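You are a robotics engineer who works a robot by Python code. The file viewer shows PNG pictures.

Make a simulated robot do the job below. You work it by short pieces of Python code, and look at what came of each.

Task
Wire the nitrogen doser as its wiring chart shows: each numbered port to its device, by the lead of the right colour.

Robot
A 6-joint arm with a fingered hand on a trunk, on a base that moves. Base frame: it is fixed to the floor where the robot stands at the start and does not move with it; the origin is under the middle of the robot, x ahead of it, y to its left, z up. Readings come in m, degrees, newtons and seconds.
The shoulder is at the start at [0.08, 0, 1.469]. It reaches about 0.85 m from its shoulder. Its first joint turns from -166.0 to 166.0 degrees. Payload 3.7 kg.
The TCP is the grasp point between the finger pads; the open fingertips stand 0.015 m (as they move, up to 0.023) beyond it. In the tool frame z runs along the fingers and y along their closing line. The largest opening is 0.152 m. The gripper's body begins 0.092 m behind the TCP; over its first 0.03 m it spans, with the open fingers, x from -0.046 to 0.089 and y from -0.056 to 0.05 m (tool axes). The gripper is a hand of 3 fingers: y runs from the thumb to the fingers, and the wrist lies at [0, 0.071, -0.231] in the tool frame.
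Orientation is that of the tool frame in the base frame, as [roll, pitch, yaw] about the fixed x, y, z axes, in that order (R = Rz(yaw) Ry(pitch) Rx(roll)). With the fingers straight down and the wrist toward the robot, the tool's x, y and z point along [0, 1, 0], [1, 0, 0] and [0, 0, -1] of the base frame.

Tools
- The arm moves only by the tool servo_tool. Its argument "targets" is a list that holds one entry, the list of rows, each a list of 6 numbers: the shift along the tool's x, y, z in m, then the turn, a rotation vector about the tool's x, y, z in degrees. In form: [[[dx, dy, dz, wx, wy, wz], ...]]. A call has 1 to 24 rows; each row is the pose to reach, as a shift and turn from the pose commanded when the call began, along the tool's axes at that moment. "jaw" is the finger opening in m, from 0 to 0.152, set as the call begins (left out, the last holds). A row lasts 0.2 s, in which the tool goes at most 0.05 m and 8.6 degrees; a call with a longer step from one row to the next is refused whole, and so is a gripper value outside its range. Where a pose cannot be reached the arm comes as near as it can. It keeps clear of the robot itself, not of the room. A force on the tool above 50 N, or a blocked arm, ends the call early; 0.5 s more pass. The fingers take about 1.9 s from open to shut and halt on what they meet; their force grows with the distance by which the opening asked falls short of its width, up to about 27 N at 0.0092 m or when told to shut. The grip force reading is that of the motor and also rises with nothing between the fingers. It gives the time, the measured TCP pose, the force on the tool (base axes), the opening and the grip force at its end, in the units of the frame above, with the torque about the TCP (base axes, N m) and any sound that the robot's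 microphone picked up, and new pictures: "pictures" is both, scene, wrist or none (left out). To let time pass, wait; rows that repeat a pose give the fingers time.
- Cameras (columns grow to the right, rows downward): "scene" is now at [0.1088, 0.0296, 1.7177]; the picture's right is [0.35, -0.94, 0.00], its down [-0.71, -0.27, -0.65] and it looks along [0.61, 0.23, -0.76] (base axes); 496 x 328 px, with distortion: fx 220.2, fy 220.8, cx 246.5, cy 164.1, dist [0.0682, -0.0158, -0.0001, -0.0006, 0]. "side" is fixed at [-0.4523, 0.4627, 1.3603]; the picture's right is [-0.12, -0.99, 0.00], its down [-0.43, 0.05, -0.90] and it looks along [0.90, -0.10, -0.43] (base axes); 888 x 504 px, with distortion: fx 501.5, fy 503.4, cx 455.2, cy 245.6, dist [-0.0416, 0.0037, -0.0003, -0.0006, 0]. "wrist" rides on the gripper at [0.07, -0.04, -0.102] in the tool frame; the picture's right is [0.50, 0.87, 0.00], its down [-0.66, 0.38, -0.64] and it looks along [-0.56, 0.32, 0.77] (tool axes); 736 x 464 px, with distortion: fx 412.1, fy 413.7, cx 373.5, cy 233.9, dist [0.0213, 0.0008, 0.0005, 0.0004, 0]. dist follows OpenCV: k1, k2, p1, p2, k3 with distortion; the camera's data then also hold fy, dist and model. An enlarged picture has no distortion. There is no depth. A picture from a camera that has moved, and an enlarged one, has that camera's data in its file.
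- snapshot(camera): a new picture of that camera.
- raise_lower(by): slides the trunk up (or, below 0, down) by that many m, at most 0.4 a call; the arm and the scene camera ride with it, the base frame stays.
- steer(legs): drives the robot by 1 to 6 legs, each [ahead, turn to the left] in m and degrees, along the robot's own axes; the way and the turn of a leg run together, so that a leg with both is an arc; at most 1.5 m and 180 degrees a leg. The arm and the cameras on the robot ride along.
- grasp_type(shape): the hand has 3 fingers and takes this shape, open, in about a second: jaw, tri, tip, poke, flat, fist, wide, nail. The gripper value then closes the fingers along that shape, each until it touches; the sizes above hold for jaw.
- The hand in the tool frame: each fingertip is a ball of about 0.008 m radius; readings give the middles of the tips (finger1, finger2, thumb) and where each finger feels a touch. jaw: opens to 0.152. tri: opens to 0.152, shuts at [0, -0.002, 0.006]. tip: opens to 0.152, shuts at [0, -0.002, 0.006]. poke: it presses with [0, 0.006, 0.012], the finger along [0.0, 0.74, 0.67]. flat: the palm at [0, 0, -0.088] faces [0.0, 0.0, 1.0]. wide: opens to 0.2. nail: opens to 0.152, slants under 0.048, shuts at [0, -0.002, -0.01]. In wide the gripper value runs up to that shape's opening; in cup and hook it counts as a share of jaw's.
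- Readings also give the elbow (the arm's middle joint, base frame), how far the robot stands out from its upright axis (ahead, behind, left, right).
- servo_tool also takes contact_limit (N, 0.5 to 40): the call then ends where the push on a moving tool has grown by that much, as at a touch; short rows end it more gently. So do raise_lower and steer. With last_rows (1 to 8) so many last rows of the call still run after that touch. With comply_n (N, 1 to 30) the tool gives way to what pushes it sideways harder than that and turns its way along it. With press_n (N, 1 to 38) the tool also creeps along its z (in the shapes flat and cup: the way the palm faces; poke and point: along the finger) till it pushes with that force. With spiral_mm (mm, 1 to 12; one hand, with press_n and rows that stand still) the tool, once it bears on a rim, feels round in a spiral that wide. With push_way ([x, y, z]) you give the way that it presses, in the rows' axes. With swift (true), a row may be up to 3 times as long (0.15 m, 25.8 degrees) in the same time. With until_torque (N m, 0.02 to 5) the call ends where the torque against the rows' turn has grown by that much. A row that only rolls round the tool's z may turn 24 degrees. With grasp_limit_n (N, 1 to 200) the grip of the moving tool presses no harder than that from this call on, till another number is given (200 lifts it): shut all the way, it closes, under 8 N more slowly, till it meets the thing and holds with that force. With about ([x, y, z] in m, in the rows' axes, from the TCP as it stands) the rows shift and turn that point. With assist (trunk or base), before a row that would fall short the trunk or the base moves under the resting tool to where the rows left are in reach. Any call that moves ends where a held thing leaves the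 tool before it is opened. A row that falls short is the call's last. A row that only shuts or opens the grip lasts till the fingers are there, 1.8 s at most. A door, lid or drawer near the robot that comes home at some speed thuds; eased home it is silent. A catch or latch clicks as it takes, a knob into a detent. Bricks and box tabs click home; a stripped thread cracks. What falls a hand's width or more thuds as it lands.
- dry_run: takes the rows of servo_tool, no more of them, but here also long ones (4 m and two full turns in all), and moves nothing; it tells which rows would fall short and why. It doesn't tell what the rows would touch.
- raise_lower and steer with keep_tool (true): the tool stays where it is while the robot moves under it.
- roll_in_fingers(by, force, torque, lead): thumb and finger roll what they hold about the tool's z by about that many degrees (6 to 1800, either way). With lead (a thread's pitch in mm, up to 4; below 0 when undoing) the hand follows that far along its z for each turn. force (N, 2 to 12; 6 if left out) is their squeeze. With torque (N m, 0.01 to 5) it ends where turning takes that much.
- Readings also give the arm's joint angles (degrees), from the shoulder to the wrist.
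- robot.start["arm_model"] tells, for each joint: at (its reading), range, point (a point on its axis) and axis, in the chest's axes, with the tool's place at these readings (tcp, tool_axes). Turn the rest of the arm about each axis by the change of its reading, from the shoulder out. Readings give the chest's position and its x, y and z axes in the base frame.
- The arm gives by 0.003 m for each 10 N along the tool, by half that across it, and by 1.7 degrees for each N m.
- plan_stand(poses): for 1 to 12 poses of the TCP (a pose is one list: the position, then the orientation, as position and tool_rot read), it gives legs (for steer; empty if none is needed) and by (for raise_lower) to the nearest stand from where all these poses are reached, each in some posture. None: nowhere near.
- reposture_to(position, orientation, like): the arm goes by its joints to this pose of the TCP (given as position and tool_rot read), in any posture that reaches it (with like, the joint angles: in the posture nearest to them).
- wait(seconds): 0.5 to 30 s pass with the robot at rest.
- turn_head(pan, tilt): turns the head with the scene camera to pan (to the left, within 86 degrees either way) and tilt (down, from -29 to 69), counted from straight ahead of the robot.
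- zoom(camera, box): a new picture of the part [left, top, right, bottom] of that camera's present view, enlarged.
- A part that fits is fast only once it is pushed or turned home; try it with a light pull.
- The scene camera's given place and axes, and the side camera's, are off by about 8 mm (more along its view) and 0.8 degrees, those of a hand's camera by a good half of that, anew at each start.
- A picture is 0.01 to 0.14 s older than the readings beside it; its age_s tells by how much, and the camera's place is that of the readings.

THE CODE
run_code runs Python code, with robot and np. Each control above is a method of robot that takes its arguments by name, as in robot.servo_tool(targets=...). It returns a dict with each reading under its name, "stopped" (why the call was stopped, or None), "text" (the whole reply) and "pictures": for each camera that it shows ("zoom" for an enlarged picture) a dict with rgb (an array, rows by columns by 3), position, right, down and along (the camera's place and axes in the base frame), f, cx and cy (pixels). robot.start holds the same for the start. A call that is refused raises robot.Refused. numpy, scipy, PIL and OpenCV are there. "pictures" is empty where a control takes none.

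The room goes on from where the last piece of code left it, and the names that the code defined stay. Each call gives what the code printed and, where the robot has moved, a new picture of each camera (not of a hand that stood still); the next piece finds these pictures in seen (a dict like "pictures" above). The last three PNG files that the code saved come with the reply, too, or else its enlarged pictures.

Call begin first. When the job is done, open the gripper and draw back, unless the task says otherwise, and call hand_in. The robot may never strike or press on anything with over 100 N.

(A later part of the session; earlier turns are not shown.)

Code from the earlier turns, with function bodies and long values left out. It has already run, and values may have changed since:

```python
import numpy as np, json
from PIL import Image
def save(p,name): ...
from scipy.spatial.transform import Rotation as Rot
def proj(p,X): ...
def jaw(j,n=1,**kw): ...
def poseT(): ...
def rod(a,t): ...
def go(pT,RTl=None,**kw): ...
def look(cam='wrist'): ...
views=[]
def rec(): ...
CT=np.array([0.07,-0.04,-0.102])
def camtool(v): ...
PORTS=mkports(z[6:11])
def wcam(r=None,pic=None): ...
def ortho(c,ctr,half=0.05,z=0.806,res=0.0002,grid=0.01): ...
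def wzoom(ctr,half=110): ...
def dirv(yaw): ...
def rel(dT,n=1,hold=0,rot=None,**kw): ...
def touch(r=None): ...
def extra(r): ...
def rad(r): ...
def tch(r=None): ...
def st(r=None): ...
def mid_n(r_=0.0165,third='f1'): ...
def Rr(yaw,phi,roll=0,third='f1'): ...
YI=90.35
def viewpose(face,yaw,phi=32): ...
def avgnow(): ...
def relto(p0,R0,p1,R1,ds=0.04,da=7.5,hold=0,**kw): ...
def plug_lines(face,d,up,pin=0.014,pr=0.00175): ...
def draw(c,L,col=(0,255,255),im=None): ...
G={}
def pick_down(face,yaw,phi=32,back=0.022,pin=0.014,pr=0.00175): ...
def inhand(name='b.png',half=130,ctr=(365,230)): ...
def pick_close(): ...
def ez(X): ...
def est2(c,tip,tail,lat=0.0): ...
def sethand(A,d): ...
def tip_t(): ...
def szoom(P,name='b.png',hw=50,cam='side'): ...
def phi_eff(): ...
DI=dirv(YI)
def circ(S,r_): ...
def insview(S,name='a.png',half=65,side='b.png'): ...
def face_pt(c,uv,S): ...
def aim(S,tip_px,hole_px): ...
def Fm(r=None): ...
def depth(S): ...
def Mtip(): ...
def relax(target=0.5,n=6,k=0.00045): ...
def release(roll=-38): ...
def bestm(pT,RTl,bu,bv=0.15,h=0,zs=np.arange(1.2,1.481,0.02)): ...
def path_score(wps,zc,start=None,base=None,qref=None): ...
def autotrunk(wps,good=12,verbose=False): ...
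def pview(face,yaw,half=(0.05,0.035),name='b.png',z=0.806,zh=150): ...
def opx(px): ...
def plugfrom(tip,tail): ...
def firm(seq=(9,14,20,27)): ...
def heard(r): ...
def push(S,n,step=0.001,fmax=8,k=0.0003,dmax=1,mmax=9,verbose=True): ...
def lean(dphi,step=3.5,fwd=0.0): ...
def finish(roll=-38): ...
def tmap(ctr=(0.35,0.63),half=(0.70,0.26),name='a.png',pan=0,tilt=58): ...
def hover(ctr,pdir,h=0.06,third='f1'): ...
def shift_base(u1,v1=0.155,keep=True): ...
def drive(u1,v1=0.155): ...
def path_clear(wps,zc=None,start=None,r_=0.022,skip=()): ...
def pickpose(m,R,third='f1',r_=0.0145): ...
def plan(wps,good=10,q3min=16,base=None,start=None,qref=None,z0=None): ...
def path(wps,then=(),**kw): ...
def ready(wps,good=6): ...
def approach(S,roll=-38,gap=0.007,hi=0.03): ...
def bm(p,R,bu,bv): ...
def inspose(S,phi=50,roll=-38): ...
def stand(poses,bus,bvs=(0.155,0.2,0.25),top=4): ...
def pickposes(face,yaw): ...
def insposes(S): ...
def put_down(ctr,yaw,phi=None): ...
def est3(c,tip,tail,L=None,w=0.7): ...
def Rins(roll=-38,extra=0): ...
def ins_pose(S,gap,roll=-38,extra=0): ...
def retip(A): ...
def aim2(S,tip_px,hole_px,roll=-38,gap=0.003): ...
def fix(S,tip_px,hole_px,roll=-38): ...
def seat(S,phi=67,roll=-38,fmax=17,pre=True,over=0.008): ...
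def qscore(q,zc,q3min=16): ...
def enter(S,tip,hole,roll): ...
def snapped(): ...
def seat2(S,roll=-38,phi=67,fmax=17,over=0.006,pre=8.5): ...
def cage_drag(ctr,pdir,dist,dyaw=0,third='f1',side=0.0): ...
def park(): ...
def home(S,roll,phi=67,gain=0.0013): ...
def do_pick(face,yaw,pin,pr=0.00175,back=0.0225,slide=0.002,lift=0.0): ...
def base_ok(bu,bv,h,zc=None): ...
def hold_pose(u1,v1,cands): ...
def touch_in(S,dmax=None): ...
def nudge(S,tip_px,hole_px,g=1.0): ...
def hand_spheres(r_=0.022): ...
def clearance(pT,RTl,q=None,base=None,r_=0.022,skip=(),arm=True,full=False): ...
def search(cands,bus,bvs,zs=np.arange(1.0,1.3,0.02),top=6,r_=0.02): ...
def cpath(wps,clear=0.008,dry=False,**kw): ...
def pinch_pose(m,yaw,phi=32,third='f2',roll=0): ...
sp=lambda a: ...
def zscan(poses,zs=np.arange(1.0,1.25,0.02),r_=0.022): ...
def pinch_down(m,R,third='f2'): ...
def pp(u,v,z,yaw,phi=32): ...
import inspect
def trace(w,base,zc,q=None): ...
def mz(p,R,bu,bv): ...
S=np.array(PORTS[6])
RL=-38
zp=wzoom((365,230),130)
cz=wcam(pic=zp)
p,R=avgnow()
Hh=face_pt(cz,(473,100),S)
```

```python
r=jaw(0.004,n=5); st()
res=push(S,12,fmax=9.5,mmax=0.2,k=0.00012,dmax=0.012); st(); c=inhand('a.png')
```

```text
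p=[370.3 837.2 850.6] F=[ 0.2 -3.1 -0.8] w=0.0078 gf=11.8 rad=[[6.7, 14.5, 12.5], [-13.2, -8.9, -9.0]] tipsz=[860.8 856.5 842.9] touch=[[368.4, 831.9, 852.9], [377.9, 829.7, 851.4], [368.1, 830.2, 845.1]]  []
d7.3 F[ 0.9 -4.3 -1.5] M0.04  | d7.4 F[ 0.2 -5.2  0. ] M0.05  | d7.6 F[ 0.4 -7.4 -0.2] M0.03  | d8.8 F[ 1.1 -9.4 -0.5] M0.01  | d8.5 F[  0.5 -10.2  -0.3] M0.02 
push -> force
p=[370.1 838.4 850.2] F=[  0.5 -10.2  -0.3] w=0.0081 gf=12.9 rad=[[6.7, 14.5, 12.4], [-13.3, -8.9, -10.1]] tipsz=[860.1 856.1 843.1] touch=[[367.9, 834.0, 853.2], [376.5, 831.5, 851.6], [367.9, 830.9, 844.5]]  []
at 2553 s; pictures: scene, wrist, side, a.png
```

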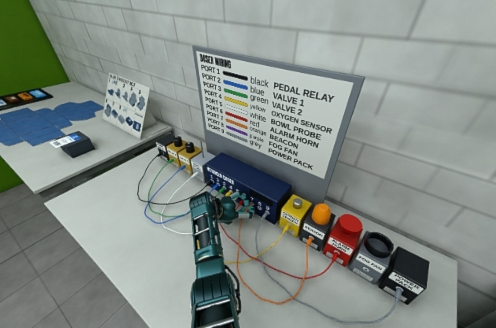

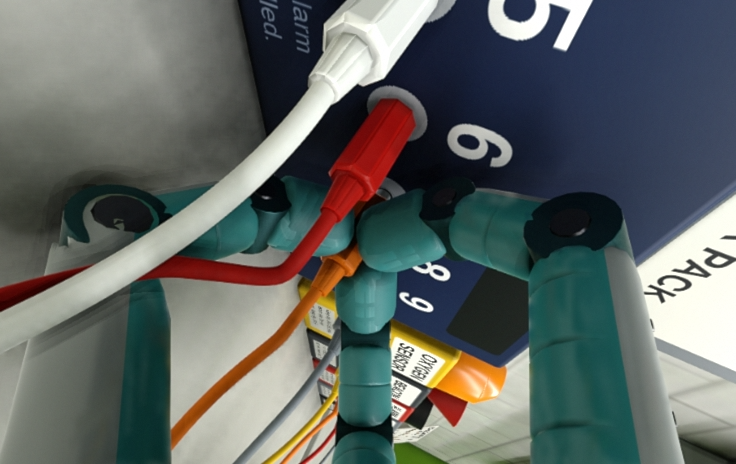

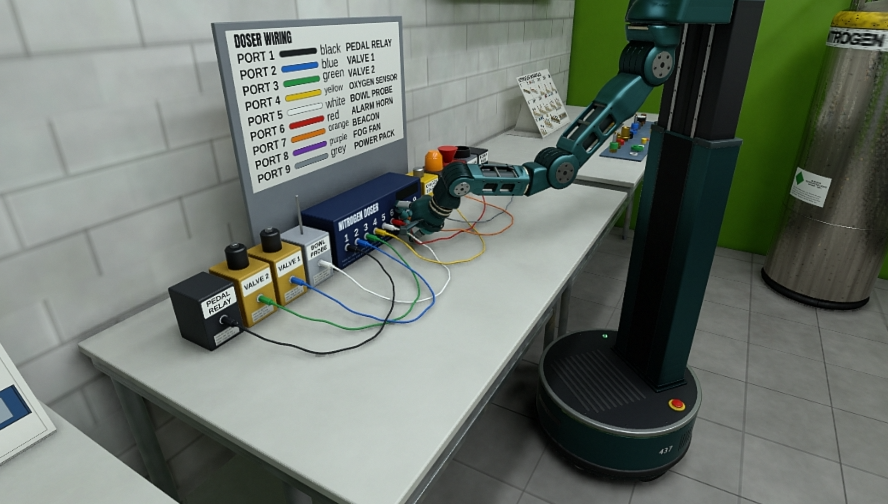

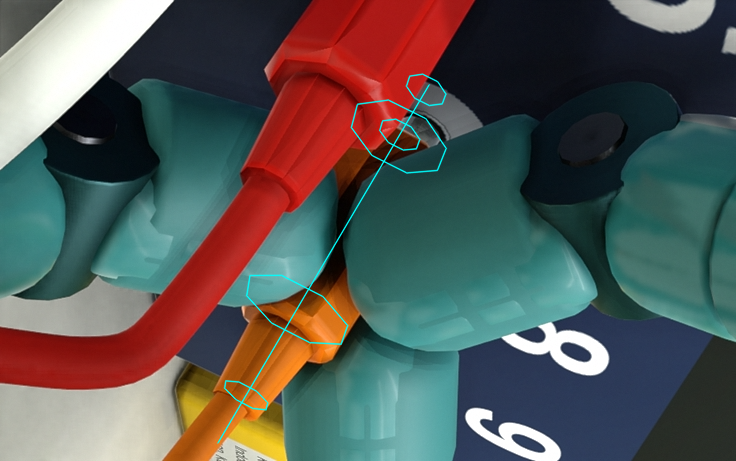

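```python
res=push(S,10,fmax=14.5,mmax=0.25,k=0.00012,dmax=0.016); st(); c=inhand('a.png')
```

```text
d8.6 F[  0.4 -11.2  -1. ] M0.02  | d10.3 F[  0.2 -12.4  -0.8] M0.03  | d12.8 F[ 0.  -9.7 -0.5] M0.04 heard: snap
push -> heard
p=[370.2 842.7 850. ] F=[ 0.  -9.7 -0.5] w=0.0086 gf=14.3 rad=[[7.8, 14.5, 12.4], [-14.3, -8.9, -10.1]] tipsz=[860.3 855.9 842.9] touch=[[368.8, 837.3, 853.0], [377.3, 834.3, 851.0], [367.8, 834.7, 844.6]]  ['heard: snap']
at 2556 s; pictures: scene, wrist, side, a.png
```

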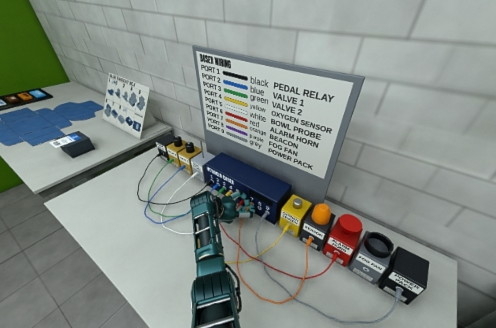

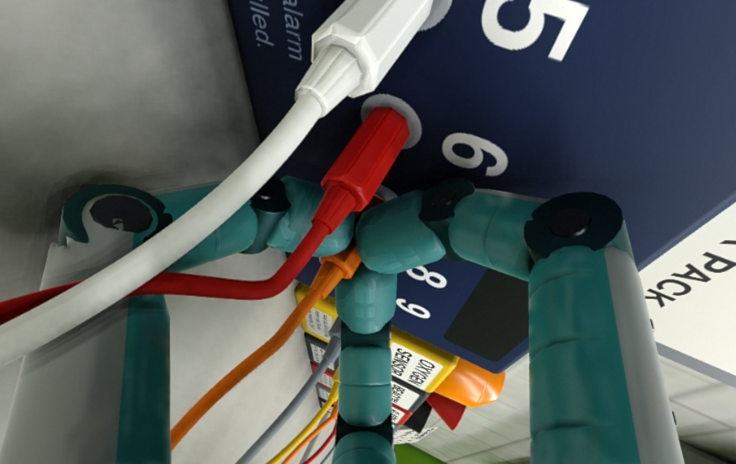

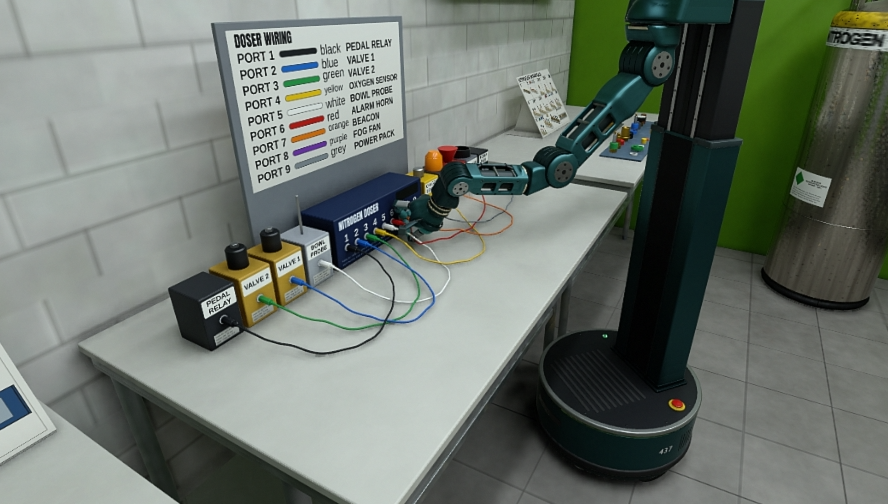

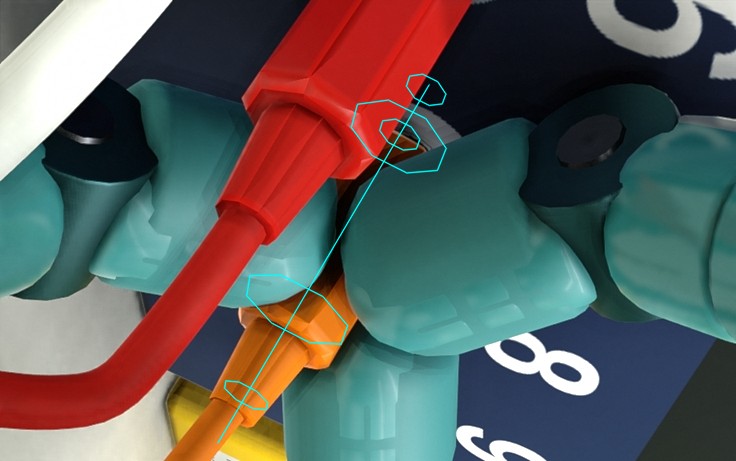

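```python
relax(target=0.0); release(RL)
zp=wzoom(proj(wcam(look()),S)[0],150); save(zp,'a.png'); cs=szoom(S,'b.png',hw=74)
```

```text
relaxed F [ 0.4 -1.3 -0.4] M [-0.   -0.03  0.03] d 12.0
p=[369.9 839.3 850.4] F=[ 0.2 -1.1  0. ] w=0.0185 gf=0.1 rad=[[16.4, 17.1, 18.0], [-9.8, -9.3, -10.4]] tipsz=[865.3 857.4 838.5] touch=[[343.5, 853.9, 883.6], None, None]  []
p=[368.8 835.2 851.9] F=[0.5 0.7 0. ] w=0.0185 gf=0.0 rad=[[19.4, 17.1, 18.0], [-8.9, -9.3, -10.4]] tipsz=[869.4 858.9 840. ] touch=None  []
p=[362.2 821.1 860.8] F=[ 0.2  0.3 -0.2] w=0.0239 gf=0.1 rad=[[21.3, 20.8, 20.2], [-9.7, -8.5, -10.3]] tipsz=[879.1 868.4 846.9] touch=None  []
p=[348.5 812.2 896. ] F=[-0.6  0.1  0.7] w=0.0258 gf=0.0 rad=[[21.3, 20.8, 20.2], [-9.7, -8.5, -10.3]] tipsz=[914.4 903.6 882.2] touch=None  []
at 2570 s; pictures: scene, wrist, side, a.png, b.png
```

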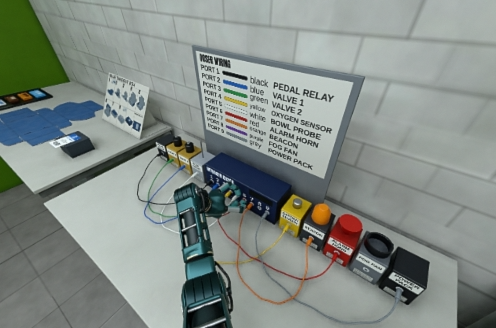

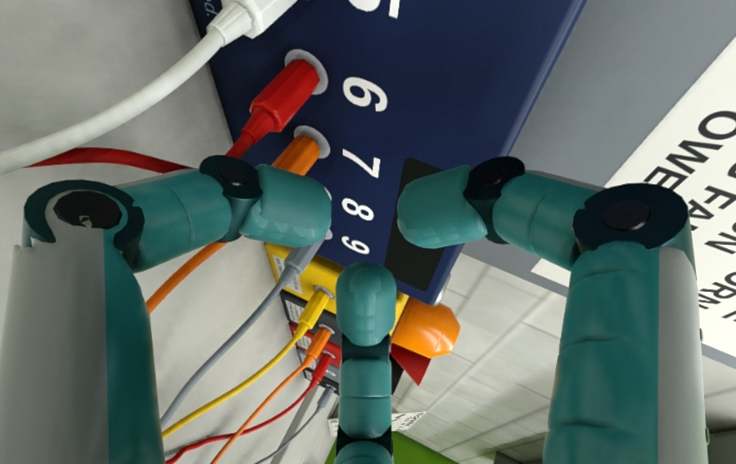

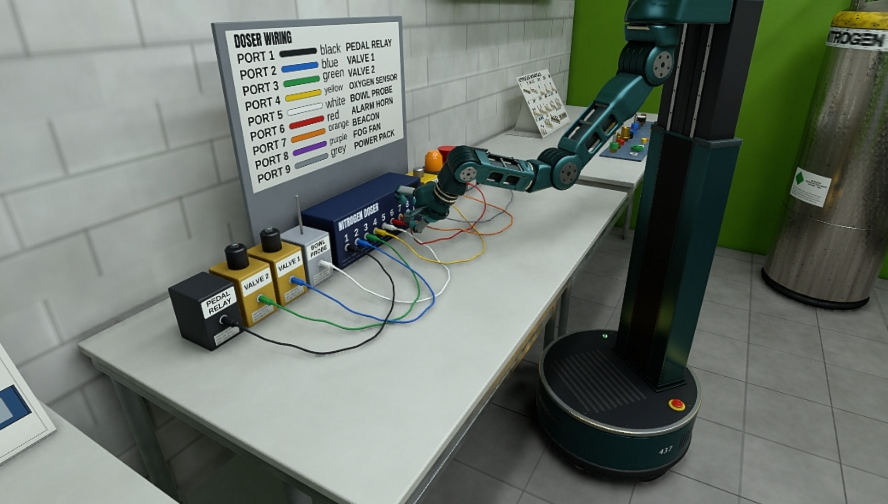

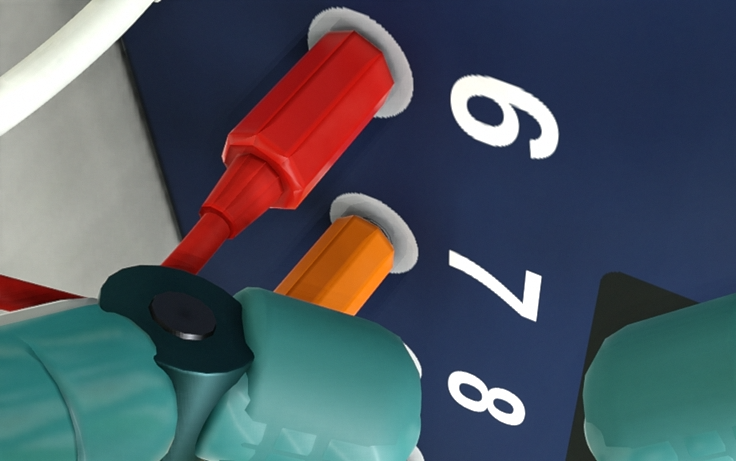

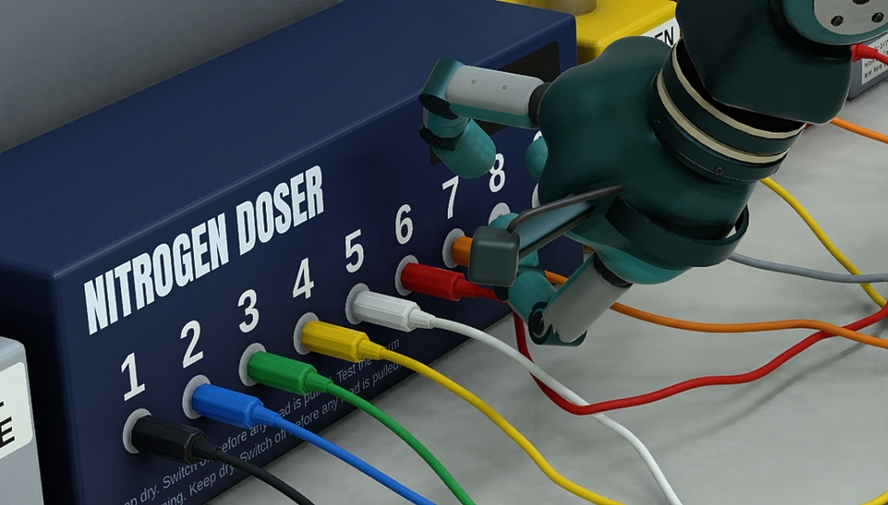

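```python
r=rel([0.0,-0.01,0.03],n=3,contact_limit=3); r=rel([0.0,0.0,0.0],n=1)
zp=wzoom(proj(wcam(look()),S)[0],62); save(zp,'a.png')
r=rel([0.02,-0.03,0.04],n=3); st()
cs=szoom((S+PORTS[5])/2,'b.png',hw=22)
```

```text
p=[368.1 773.9 964.7] F=[-1.5 -0.2  0.8] w=0.0258 gf=0.0 rad=[[21.3, 20.8, 20.2], [-9.7, -8.5, -10.3]] tipsz=[983.  972.3 950.8] touch=None  []
at 2573 s; pictures: scene, wrist, side, a.png, b.png
```

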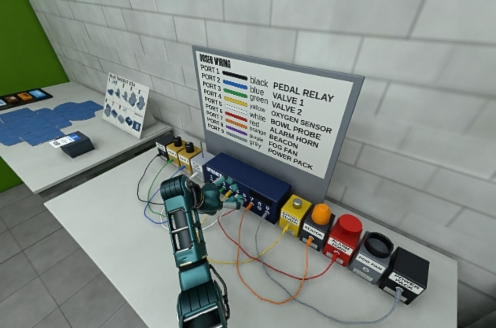

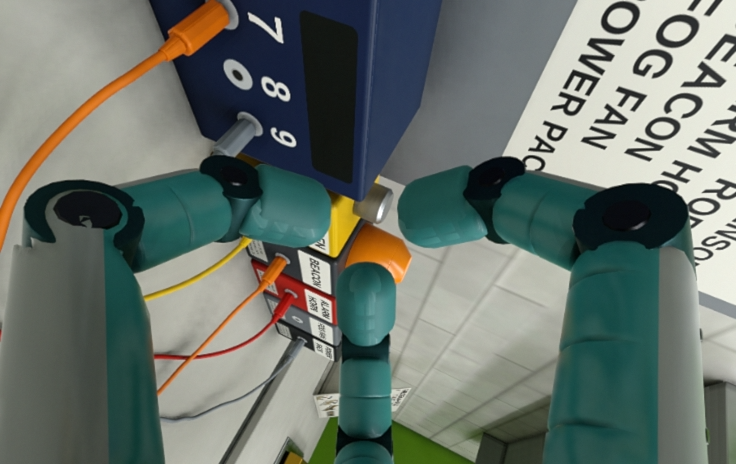

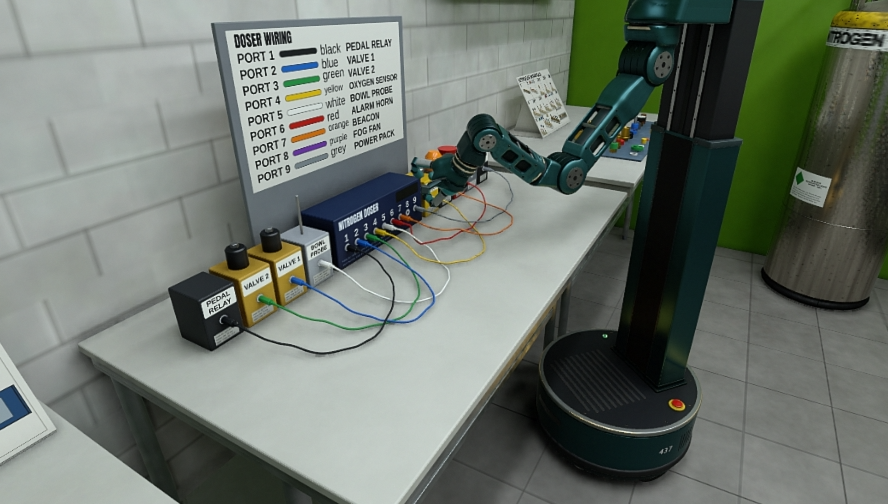

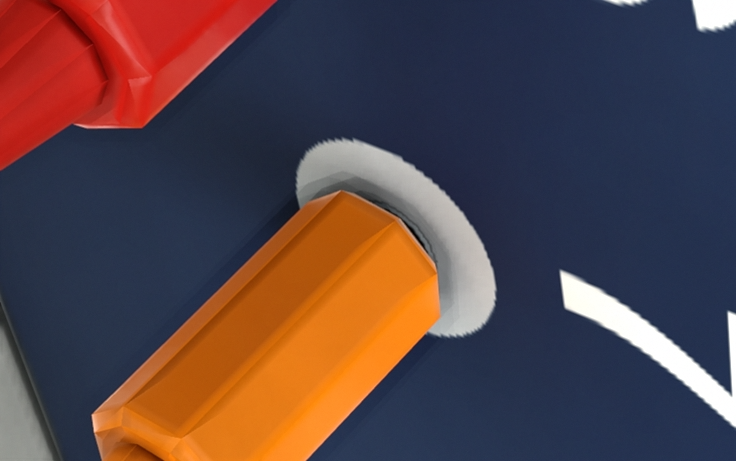

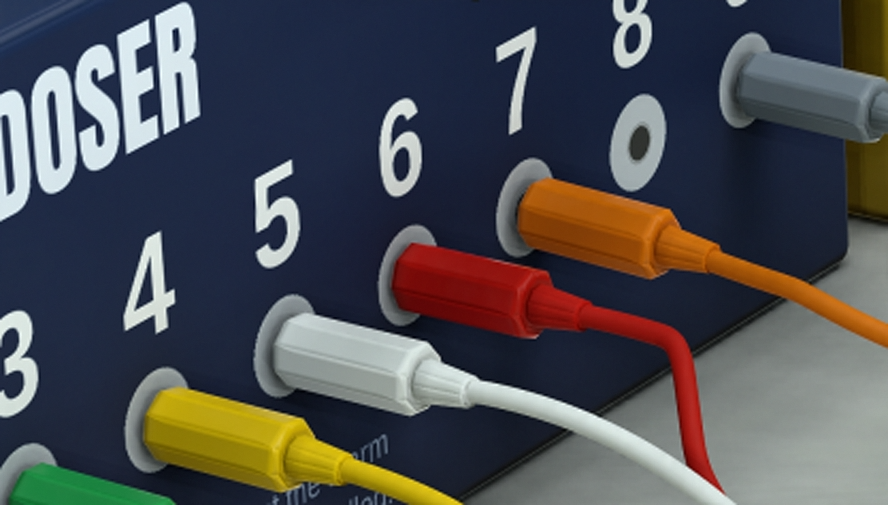

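```python
CAMT=np.array([0.07,-0.04,-0.102])
CR=np.array([[0.50,0.87,0.0],[-0.66,0.38,-0.64],[-0.56,0.32,0.77]])
def campose(c,R): return np.array(c)-R@CAMT,R
def campx(p,R,X):
    x=CR@(R.T@(np.array(X)-p)-CAMT); return (373.5+412*x[0]/x[2],233.9+413*x[1]/x[2])
for yaw_,ph,ro in [(90,32,0),(90,45,0),(90,45,-15),(90,55,-15),(90,32,-15),(120,40,0)]:
    p,R=campose([0.33,0.835,1.06],Rr(yaw_,ph,ro))
    print(yaw_,ph,ro,p.round(3),[tuple(np.round(campx(p,R,PORTS[i]))) for i in (2,5,8)],clearance(p,R,full=True)[:2])
```

```text
90 32 0 [0.4   0.855 0.952] [(np.float64(-95.0), np.float64(-294.0)), (np.float64(188.0), np.float64(46.0)), (np.float64(329.0), np.float64(215.0))] [(np.float64(18.9), 'doser', 8), (np.float64(64.6), 'oxytop', 10)]
90 45 0 [0.4   0.878 0.959] [(np.float64(-254.0), np.float64(-210.0)), (np.float64(96.0), np.float64(115.0)), (np.float64(265.0), np.float64(271.0))] [(np.float64(16.2), 'doser', 10), (np.float64(54.1), 'oxytop', 11)]
90 45 -15 [0.423 0.878 0.981] [(np.float64(-893.0), np.float64(-836.0)), (np.float64(-47.0), np.float64(-21.0)), (np.float64(176.0), np.float64(193.0))] [(np.float64(27.9), 'doser', 18), (np.float64(49.8), 'oxytop', 10)]
90 55 -15 [0.421 0.895 0.989] [(np.float64(-1310.0), np.float64(-853.0)), (np.float64(-157.0), np.float64(41.0)), (np.float64(113.0), np.float64(250.0))] [(np.float64(32.0), 'doser', 18), (np.float64(51.7), 'oxytop', 10)]
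90 32 -15 [0.425 0.855 0.974] [(np.float64(-585.0), np.float64(-916.0)), (np.float64(71.0), np.float64(-99.0)), (np.float64(253.0), np.float64(129.0))] [(np.float64(34.3), 'doser', 16), (np.float64(59.2), 'oxytop', 10)]
120 40 0 [0.373 0.9   0.956] [(np.float64(42.0), np.float64(-213.0)), (np.float64(141.0), np.float64(112.0)), (np.float64(204.0), np.float64(321.0))] [(np.float64(15.1), 'doser', 10), (np.float64(49.6), 'oxytop', 12)]
at 2573 s; pictures: none, as the robot has not moved
```

```python
p,R=campose([0.30,0.838,1.09],Rr(110,36,0))
print(p.round(3),[tuple(int(x) for x in campx(p,R,PORTS[i])) for i in range(9)],clearance(p,R,r_=0.035,full=True)[:3])
cpath([(p,R)],dry=True)
```

```text
[0.356 0.887 0.984] [(-65, -379), (5, -229), (62, -108), (109, -9), (148, 72), (181, 142), (210, 202), (234, 255), (256, 301)] [(np.float64(41.1), 'doser', 10), (np.float64(53.3), 'chart', 2), (np.float64(77.9), 'oxytop', 12)]
worst 8.5 last 13.8 [[0.356, 0.887, 0.984]]
at 2573 s; pictures: none, as the robot has not moved
```

```python
p,R=campose([0.29,0.840,1.09],Rr(105,32,8))
print(p.round(3),[tuple(int(x) for x in campx(p,R,PORTS[i])) for i in range(9)],clearance(p,R,r_=0.035,full=True)[:3])
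p0,R0=poseT()
cpath([(p0+[0,0,0.04],R0),(p,R)],contact_limit=5); jaw(0.05,n=3); r=look(); cw=wcam()
def gapview(ctr,name,half=(0.06,0.03),zh=110):
    cw=wcam(look()); c=np.array([ctr[0],ctr[1]-0.016,0.8495]); zp=wzoom(proj(cw,c)[0],zh); cz=wcam(pic=zp)
    Image.fromarray(ortho(cz,c[:2],half,z=0.8495,res=0.000125,grid=0.01)).save(name)
gapview(PORTS[5],'a.png')
```

```text
[0.337 0.873 0.973] [(53, -211), (107, -107), (153, -18), (193, 58), (229, 125), (259, 185), (287, 237), (312, 284), (334, 327)] [(np.float64(26.3), 'doser', 10), (np.float64(62.0), 'chart', 2), (np.float64(91.5), 'oxytop', 12)]
at 2583 s; pictures: scene, wrist, side, a.png
```

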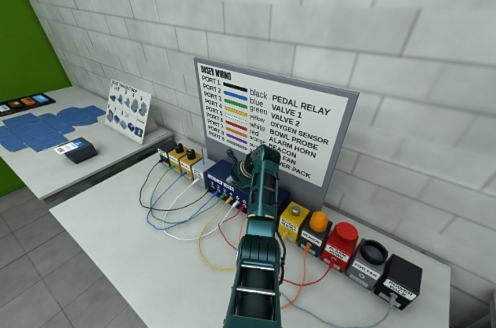

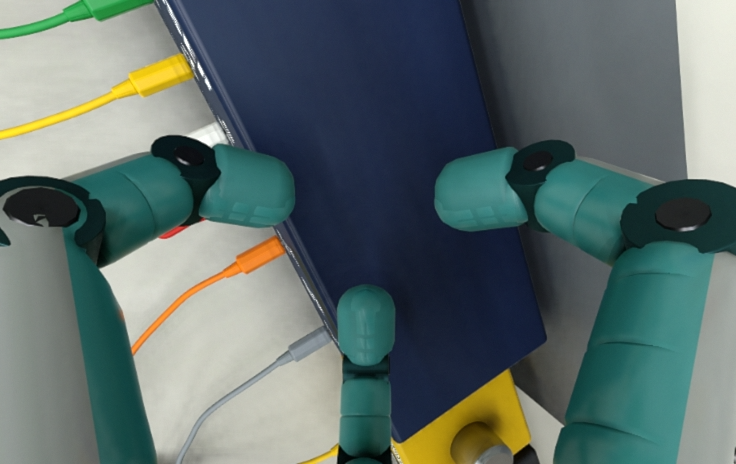

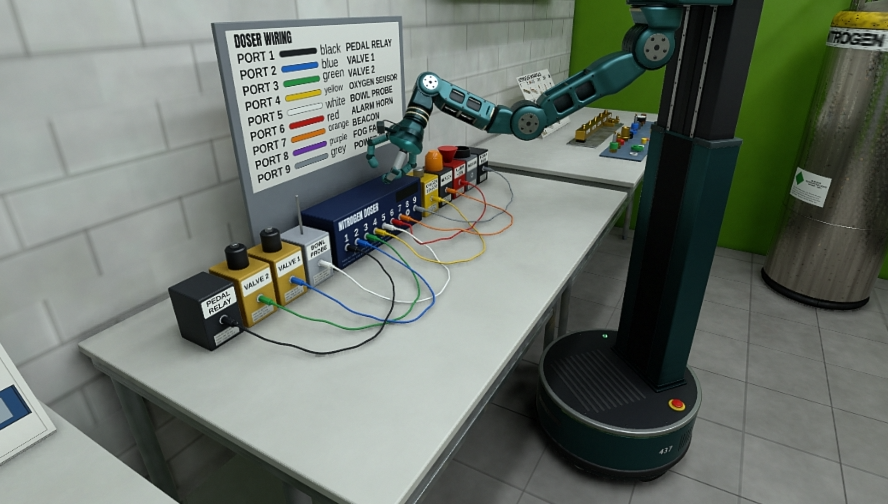

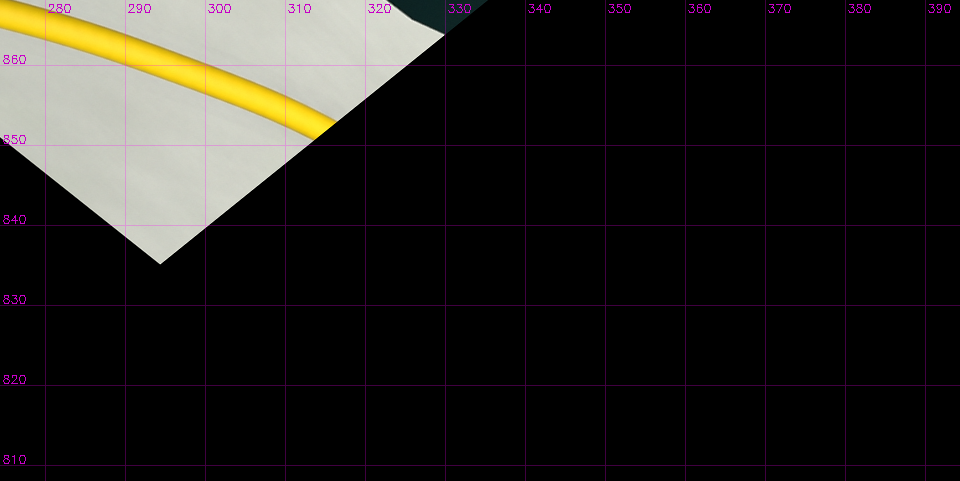

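```python
CRn=CR.copy()
CR=Rot.from_matrix([camtool(v)[1] for v in views]).mean().as_matrix(); print(CR.T.round(4), np.mean([camtool(v)[0] for v in views],0))
def campx(p,R,X):
    x=CR.T@(R.T@(np.array(X)-p)-CT); return (373.5+412*x[0]/x[2],233.9+413*x[1]/x[2])
gapview(PORTS[7],'a.png'); gapview(PORTS[3],'b.png')
```

```text
[[ 0.4997  0.8662 -0.0001]
 [-0.6634  0.3826 -0.643 ]
 [-0.5569  0.3214  0.7658]] [ 0.069  -0.0407 -0.1024]
at 2583 s; pictures: scene, wrist, side, a.png, b.png
```

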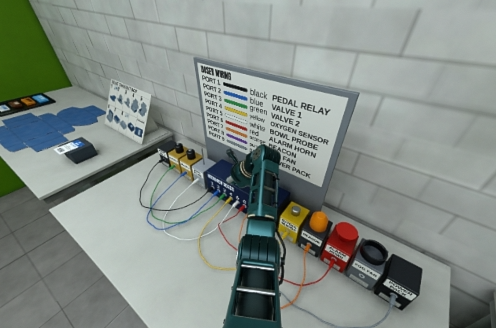

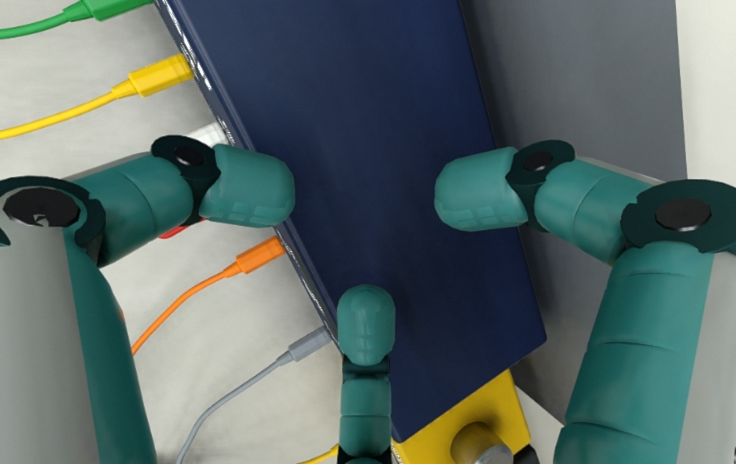

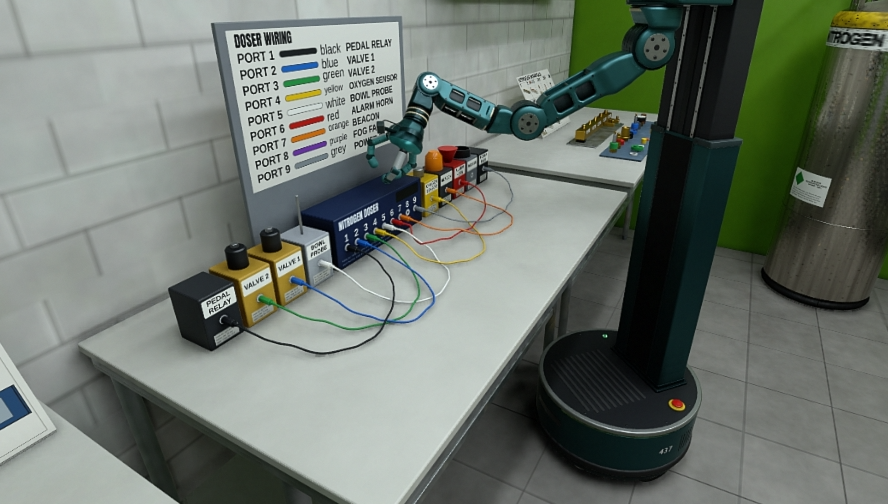

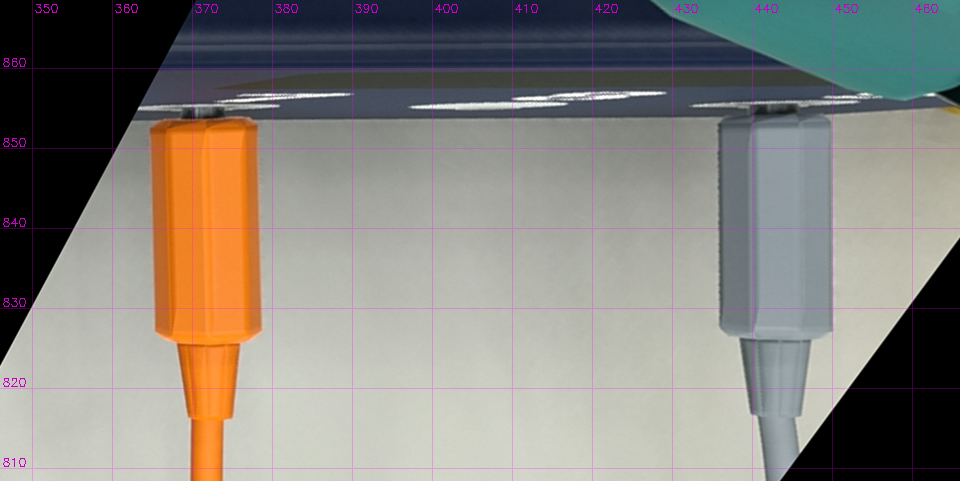

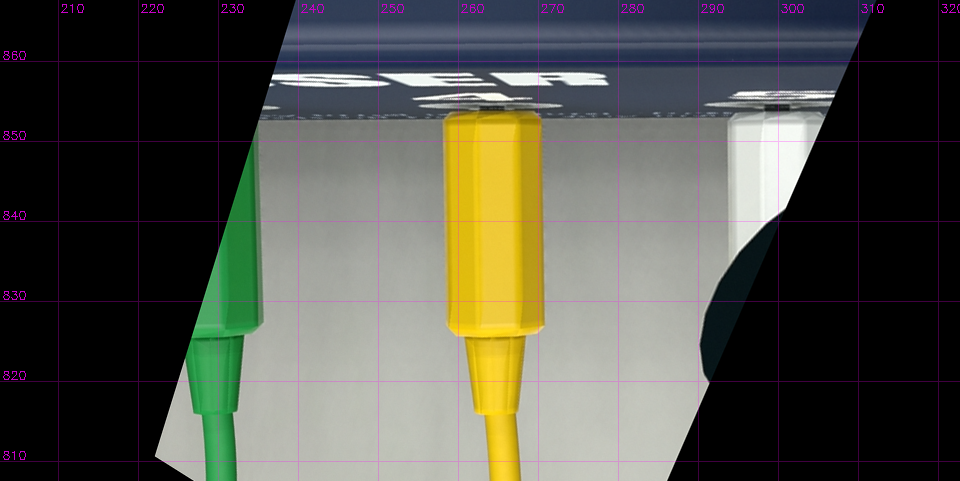

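```python
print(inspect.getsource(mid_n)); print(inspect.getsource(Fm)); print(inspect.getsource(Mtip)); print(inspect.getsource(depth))
def regrip_pose(S,roll,phi=66,b=0.028):
    R=Rr(YI,phi,roll); return np.array(S)-b*DI-R@mid_n(0.0135),R
def regrip_near(S,roll,phi=66,b=0.028,pre=()):
    p,R=regrip_pose(S,roll,phi,b); up=rod(DI,np.radians(roll))@np.array([0,0,1.])
    w=[(p-0.035*DI+0.032*up+[0,0,0.05],R),(p-0.022*DI+0.030*up+[0,0,0.012],R),(p-0.012*DI+0.014*up,R)]
    jaw(0.026,n=2); cpath(list(pre)+w[:1],contact_limit=5) if pre else path(w[:1]); ready(w+[(p+0.008*DI,R)],good=18)
    for x in w[1:]:
        r=go(*x,ds=0.006,quiet=True,contact_limit=3)
        if r['stopped']: st(); raise RuntimeError('touch')
    st(); zp=wzoom((365,230),170); cz=wcam(pic=zp)
    Image.fromarray(draw(cz,plug_lines(np.array(S)-0.001*DI,DI,up,0.001,0.002))).save('a.png')
S=np.array([0.3712,0.8545,0.8495])
p0,R0=poseT()
regrip_near(S,-38,pre=[([0.36,0.79,0.98],Rr(YI,50,-15))])
```

```text
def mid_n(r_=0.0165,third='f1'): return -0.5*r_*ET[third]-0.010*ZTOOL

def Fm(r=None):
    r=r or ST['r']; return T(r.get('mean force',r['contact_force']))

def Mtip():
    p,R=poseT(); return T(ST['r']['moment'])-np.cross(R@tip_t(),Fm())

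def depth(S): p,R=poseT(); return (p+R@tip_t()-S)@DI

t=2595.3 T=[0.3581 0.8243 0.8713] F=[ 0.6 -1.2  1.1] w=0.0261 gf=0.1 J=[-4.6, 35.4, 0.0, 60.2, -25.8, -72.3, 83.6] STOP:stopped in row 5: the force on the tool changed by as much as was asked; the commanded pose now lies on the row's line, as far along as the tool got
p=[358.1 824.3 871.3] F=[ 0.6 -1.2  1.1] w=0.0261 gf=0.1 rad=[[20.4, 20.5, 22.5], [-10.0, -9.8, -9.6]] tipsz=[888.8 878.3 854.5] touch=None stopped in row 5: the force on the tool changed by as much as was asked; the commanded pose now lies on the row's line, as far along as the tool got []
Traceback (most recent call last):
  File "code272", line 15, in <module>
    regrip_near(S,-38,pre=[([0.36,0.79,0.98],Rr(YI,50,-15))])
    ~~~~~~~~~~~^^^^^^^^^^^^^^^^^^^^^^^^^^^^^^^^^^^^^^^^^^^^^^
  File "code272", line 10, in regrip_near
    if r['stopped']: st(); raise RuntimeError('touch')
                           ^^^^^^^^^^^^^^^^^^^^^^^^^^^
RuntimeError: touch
at 2595 s; pictures: scene, wrist, side
```

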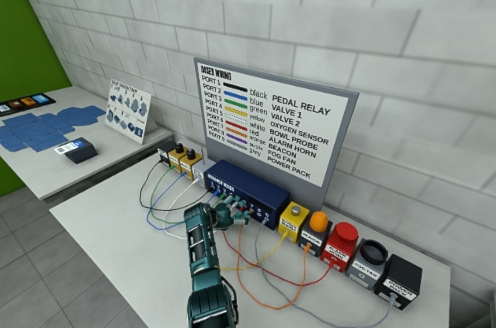

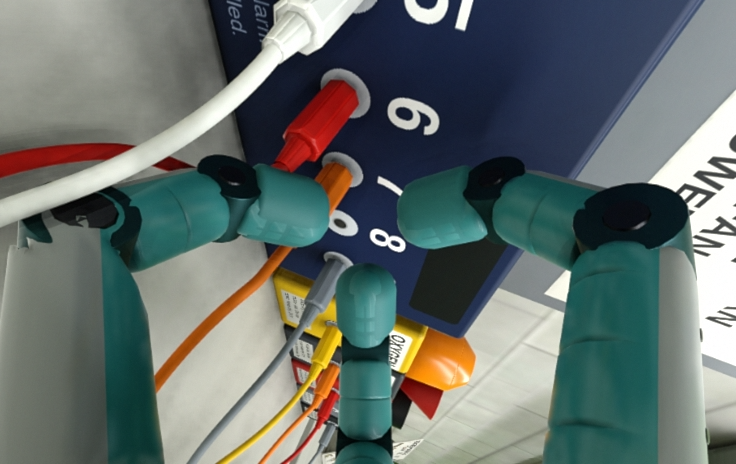

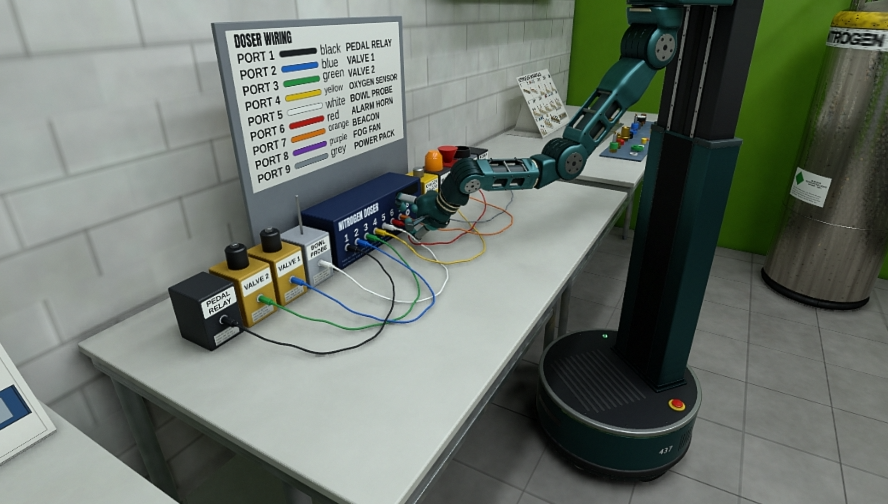

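```python
def regrip_near(S,roll,phi=66,b=0.028,pre=(),start=True):
    p,R=regrip_pose(S,roll,phi,b); up=rod(DI,np.radians(roll))@np.array([0,0,1.])
    w=[(p-0.045*DI+[0,0,0.06],R),(p-0.040*DI+[0,0,0.012],R),(p-0.030*DI+0.003*up,R),(p-0.012*DI,R)]
    if start:
        jaw(0.026,n=2); cpath(list(pre)+w[:1],contact_limit=5) if pre else path(w[:1])
    ready(w+[(p+0.008*DI,R)],good=18)
    for x in w[1:]:
        r=go(*x,ds=0.006,quiet=True,contact_limit=3.5)
        if r['stopped']: st(); raise RuntimeError('touch')
    st(); zp=wzoom((365,230),170); cz=wcam(pic=zp)
    Image.fromarray(draw(cz,plug_lines(np.array(S)-0.001*DI,DI,up,0.001,0.002))).save('a.png')
r=rel([0,-0.012,0.012],n=3); r=rel([0.012,-0.02,0.0],n=3)
regrip_near(S,-38,start=False)
```

```text
p=[369.7 824.5 850.8] F=[1.2 0.2 0.3] w=0.0266 gf=0.0 rad=[[20.4, 20.5, 22.5], [-10.0, -9.8, -9.6]] tipsz=[868.3 857.7 833.9] touch=[None, None, [333.5, 769.7, 799.3]]  []
at 2601 s; pictures: scene, wrist, side, a.png
```

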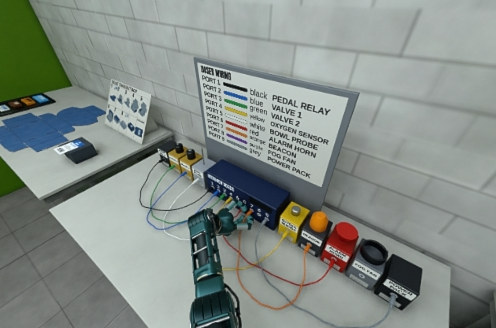

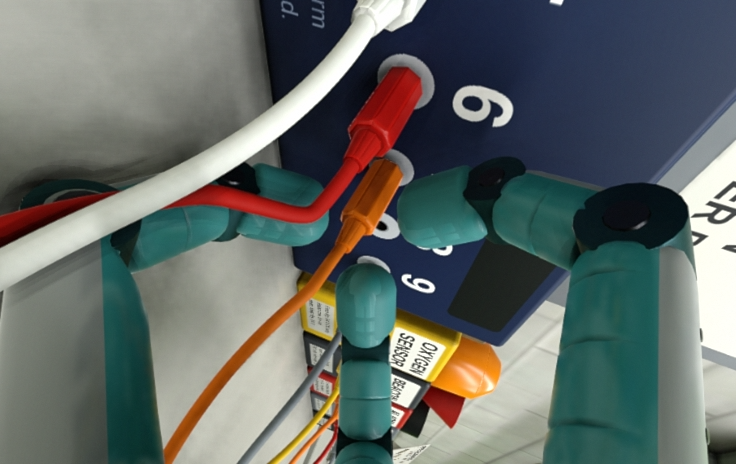

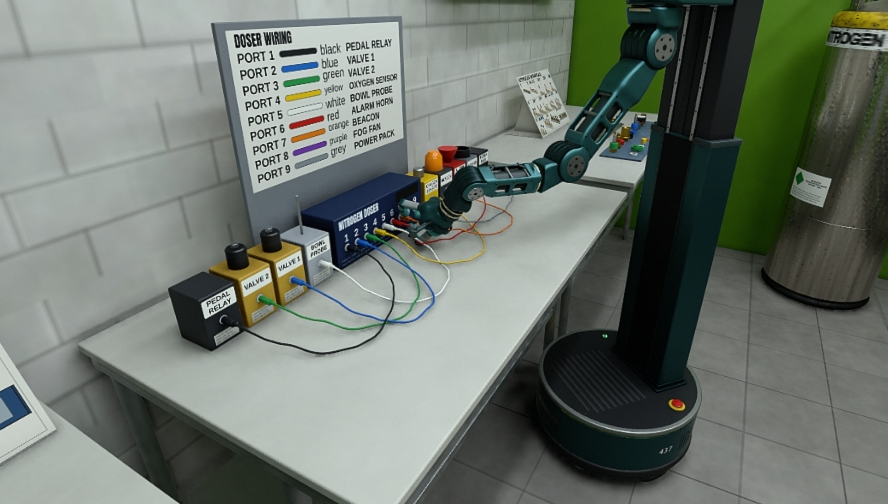

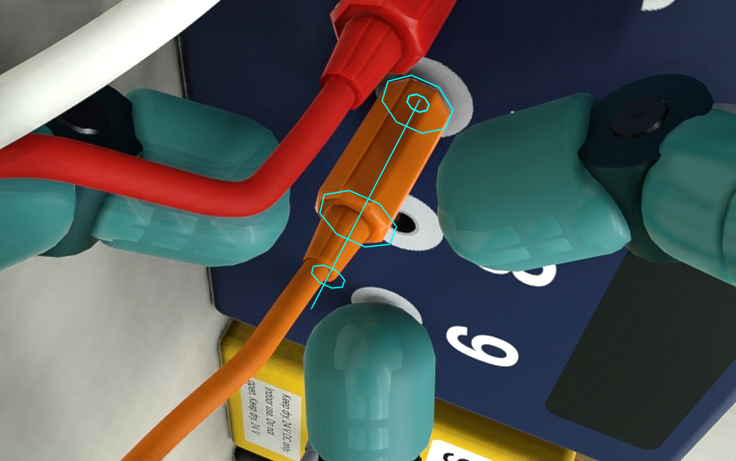

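```python
def regrip_push(S,roll,phi=66,b=0.028,fmax=14,gap=0.0013):
    r=jaw(0.019,n=3); p,R=regrip_pose(S,roll,phi,b); p0,R0=avgnow(); r=relto(p0,R0,p,R,ds=0.004,hold=1,contact_limit=3); st()
    r=jaw(0.004,n=6,grasp_limit_n=27); st(); p,R=avgnow(); G.update(pin=0.009,pr=0.00275,back=b-gap)
    sethand(R.T@(np.array(S)+(0.009-gap)*DI-p),R.T@DI); relax(target=0.0,n=2)
    c=inhand('b.png'); res=push(S,14,fmax=fmax,mmax=0.3,k=0.00012,dmax=0.016); st(); c=inhand('a.png')
regrip_push(S,-38)
```

```text
p=[369.5 839.2 852.8] F=[1.  0.8 0.1] w=0.019 gf=0.2 rad=[[17.6, 18.0, 16.9], [-9.8, -10.1, -9.7]] tipsz=[868.5 859.3 841. ] touch=None  []
p=[369.6 838.4 851.6] F=[ 0.8 -0.2 -0. ] w=0.0105 gf=17.3 rad=[[5.5, 14.2, 13.7], [-15.8, -9.5, -10.4]] tipsz=[860.6 857.8 842.7] touch=[[367.4, 829.7, 852.5], [377.5, 832.2, 851.5], [367.1, 829.9, 844.6]]  []
relaxed F [-0.1  1.2  0.4] M [ 0.01  0.03 -0.03] d 7.6
d7.7 F[-1.2 -0.6 -0.4] M0.05  | d7.7 F[-0.9 -2.6  0. ] M0.02  | d8.1 F[-0.1 -4.8 -0.2] M0.02  | d8.3 F[-0.4 -5.   0.2] M0.05  | d8.5 F[ 0.7 -7.   0.2] M0.03  | d8.8 F[ 0.8 -8.9 -0.2] M0.02  | d8.2 F[ 0.5 -9.3 -0. ] M0.01  | d9.8 F[  1.1 -10.    0. ] M0.04  | d9.9 F[  0.7 -11.5  -0.4] M0.01  | d10.1 F[  1.3 -13.5   0. ] M0.03  | d10.3 F[  1.  -14.6   0.1] M0.04 
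push -> force
p=[371.3 841.  851.1] F=[  1.  -14.6   0.1] w=0.0106 gf=19.4 rad=[[7.0, 13.7, 13.7], [-15.3, -9.8, -10.4]] tipsz=[860.9 857.2 842.2] touch=[[369.0, 833.1, 853.3], [378.3, 834.2, 850.5], [368.5, 831.9, 843.5]]  []
at 2622 s; pictures: scene, wrist, side, b.png, a.png
```

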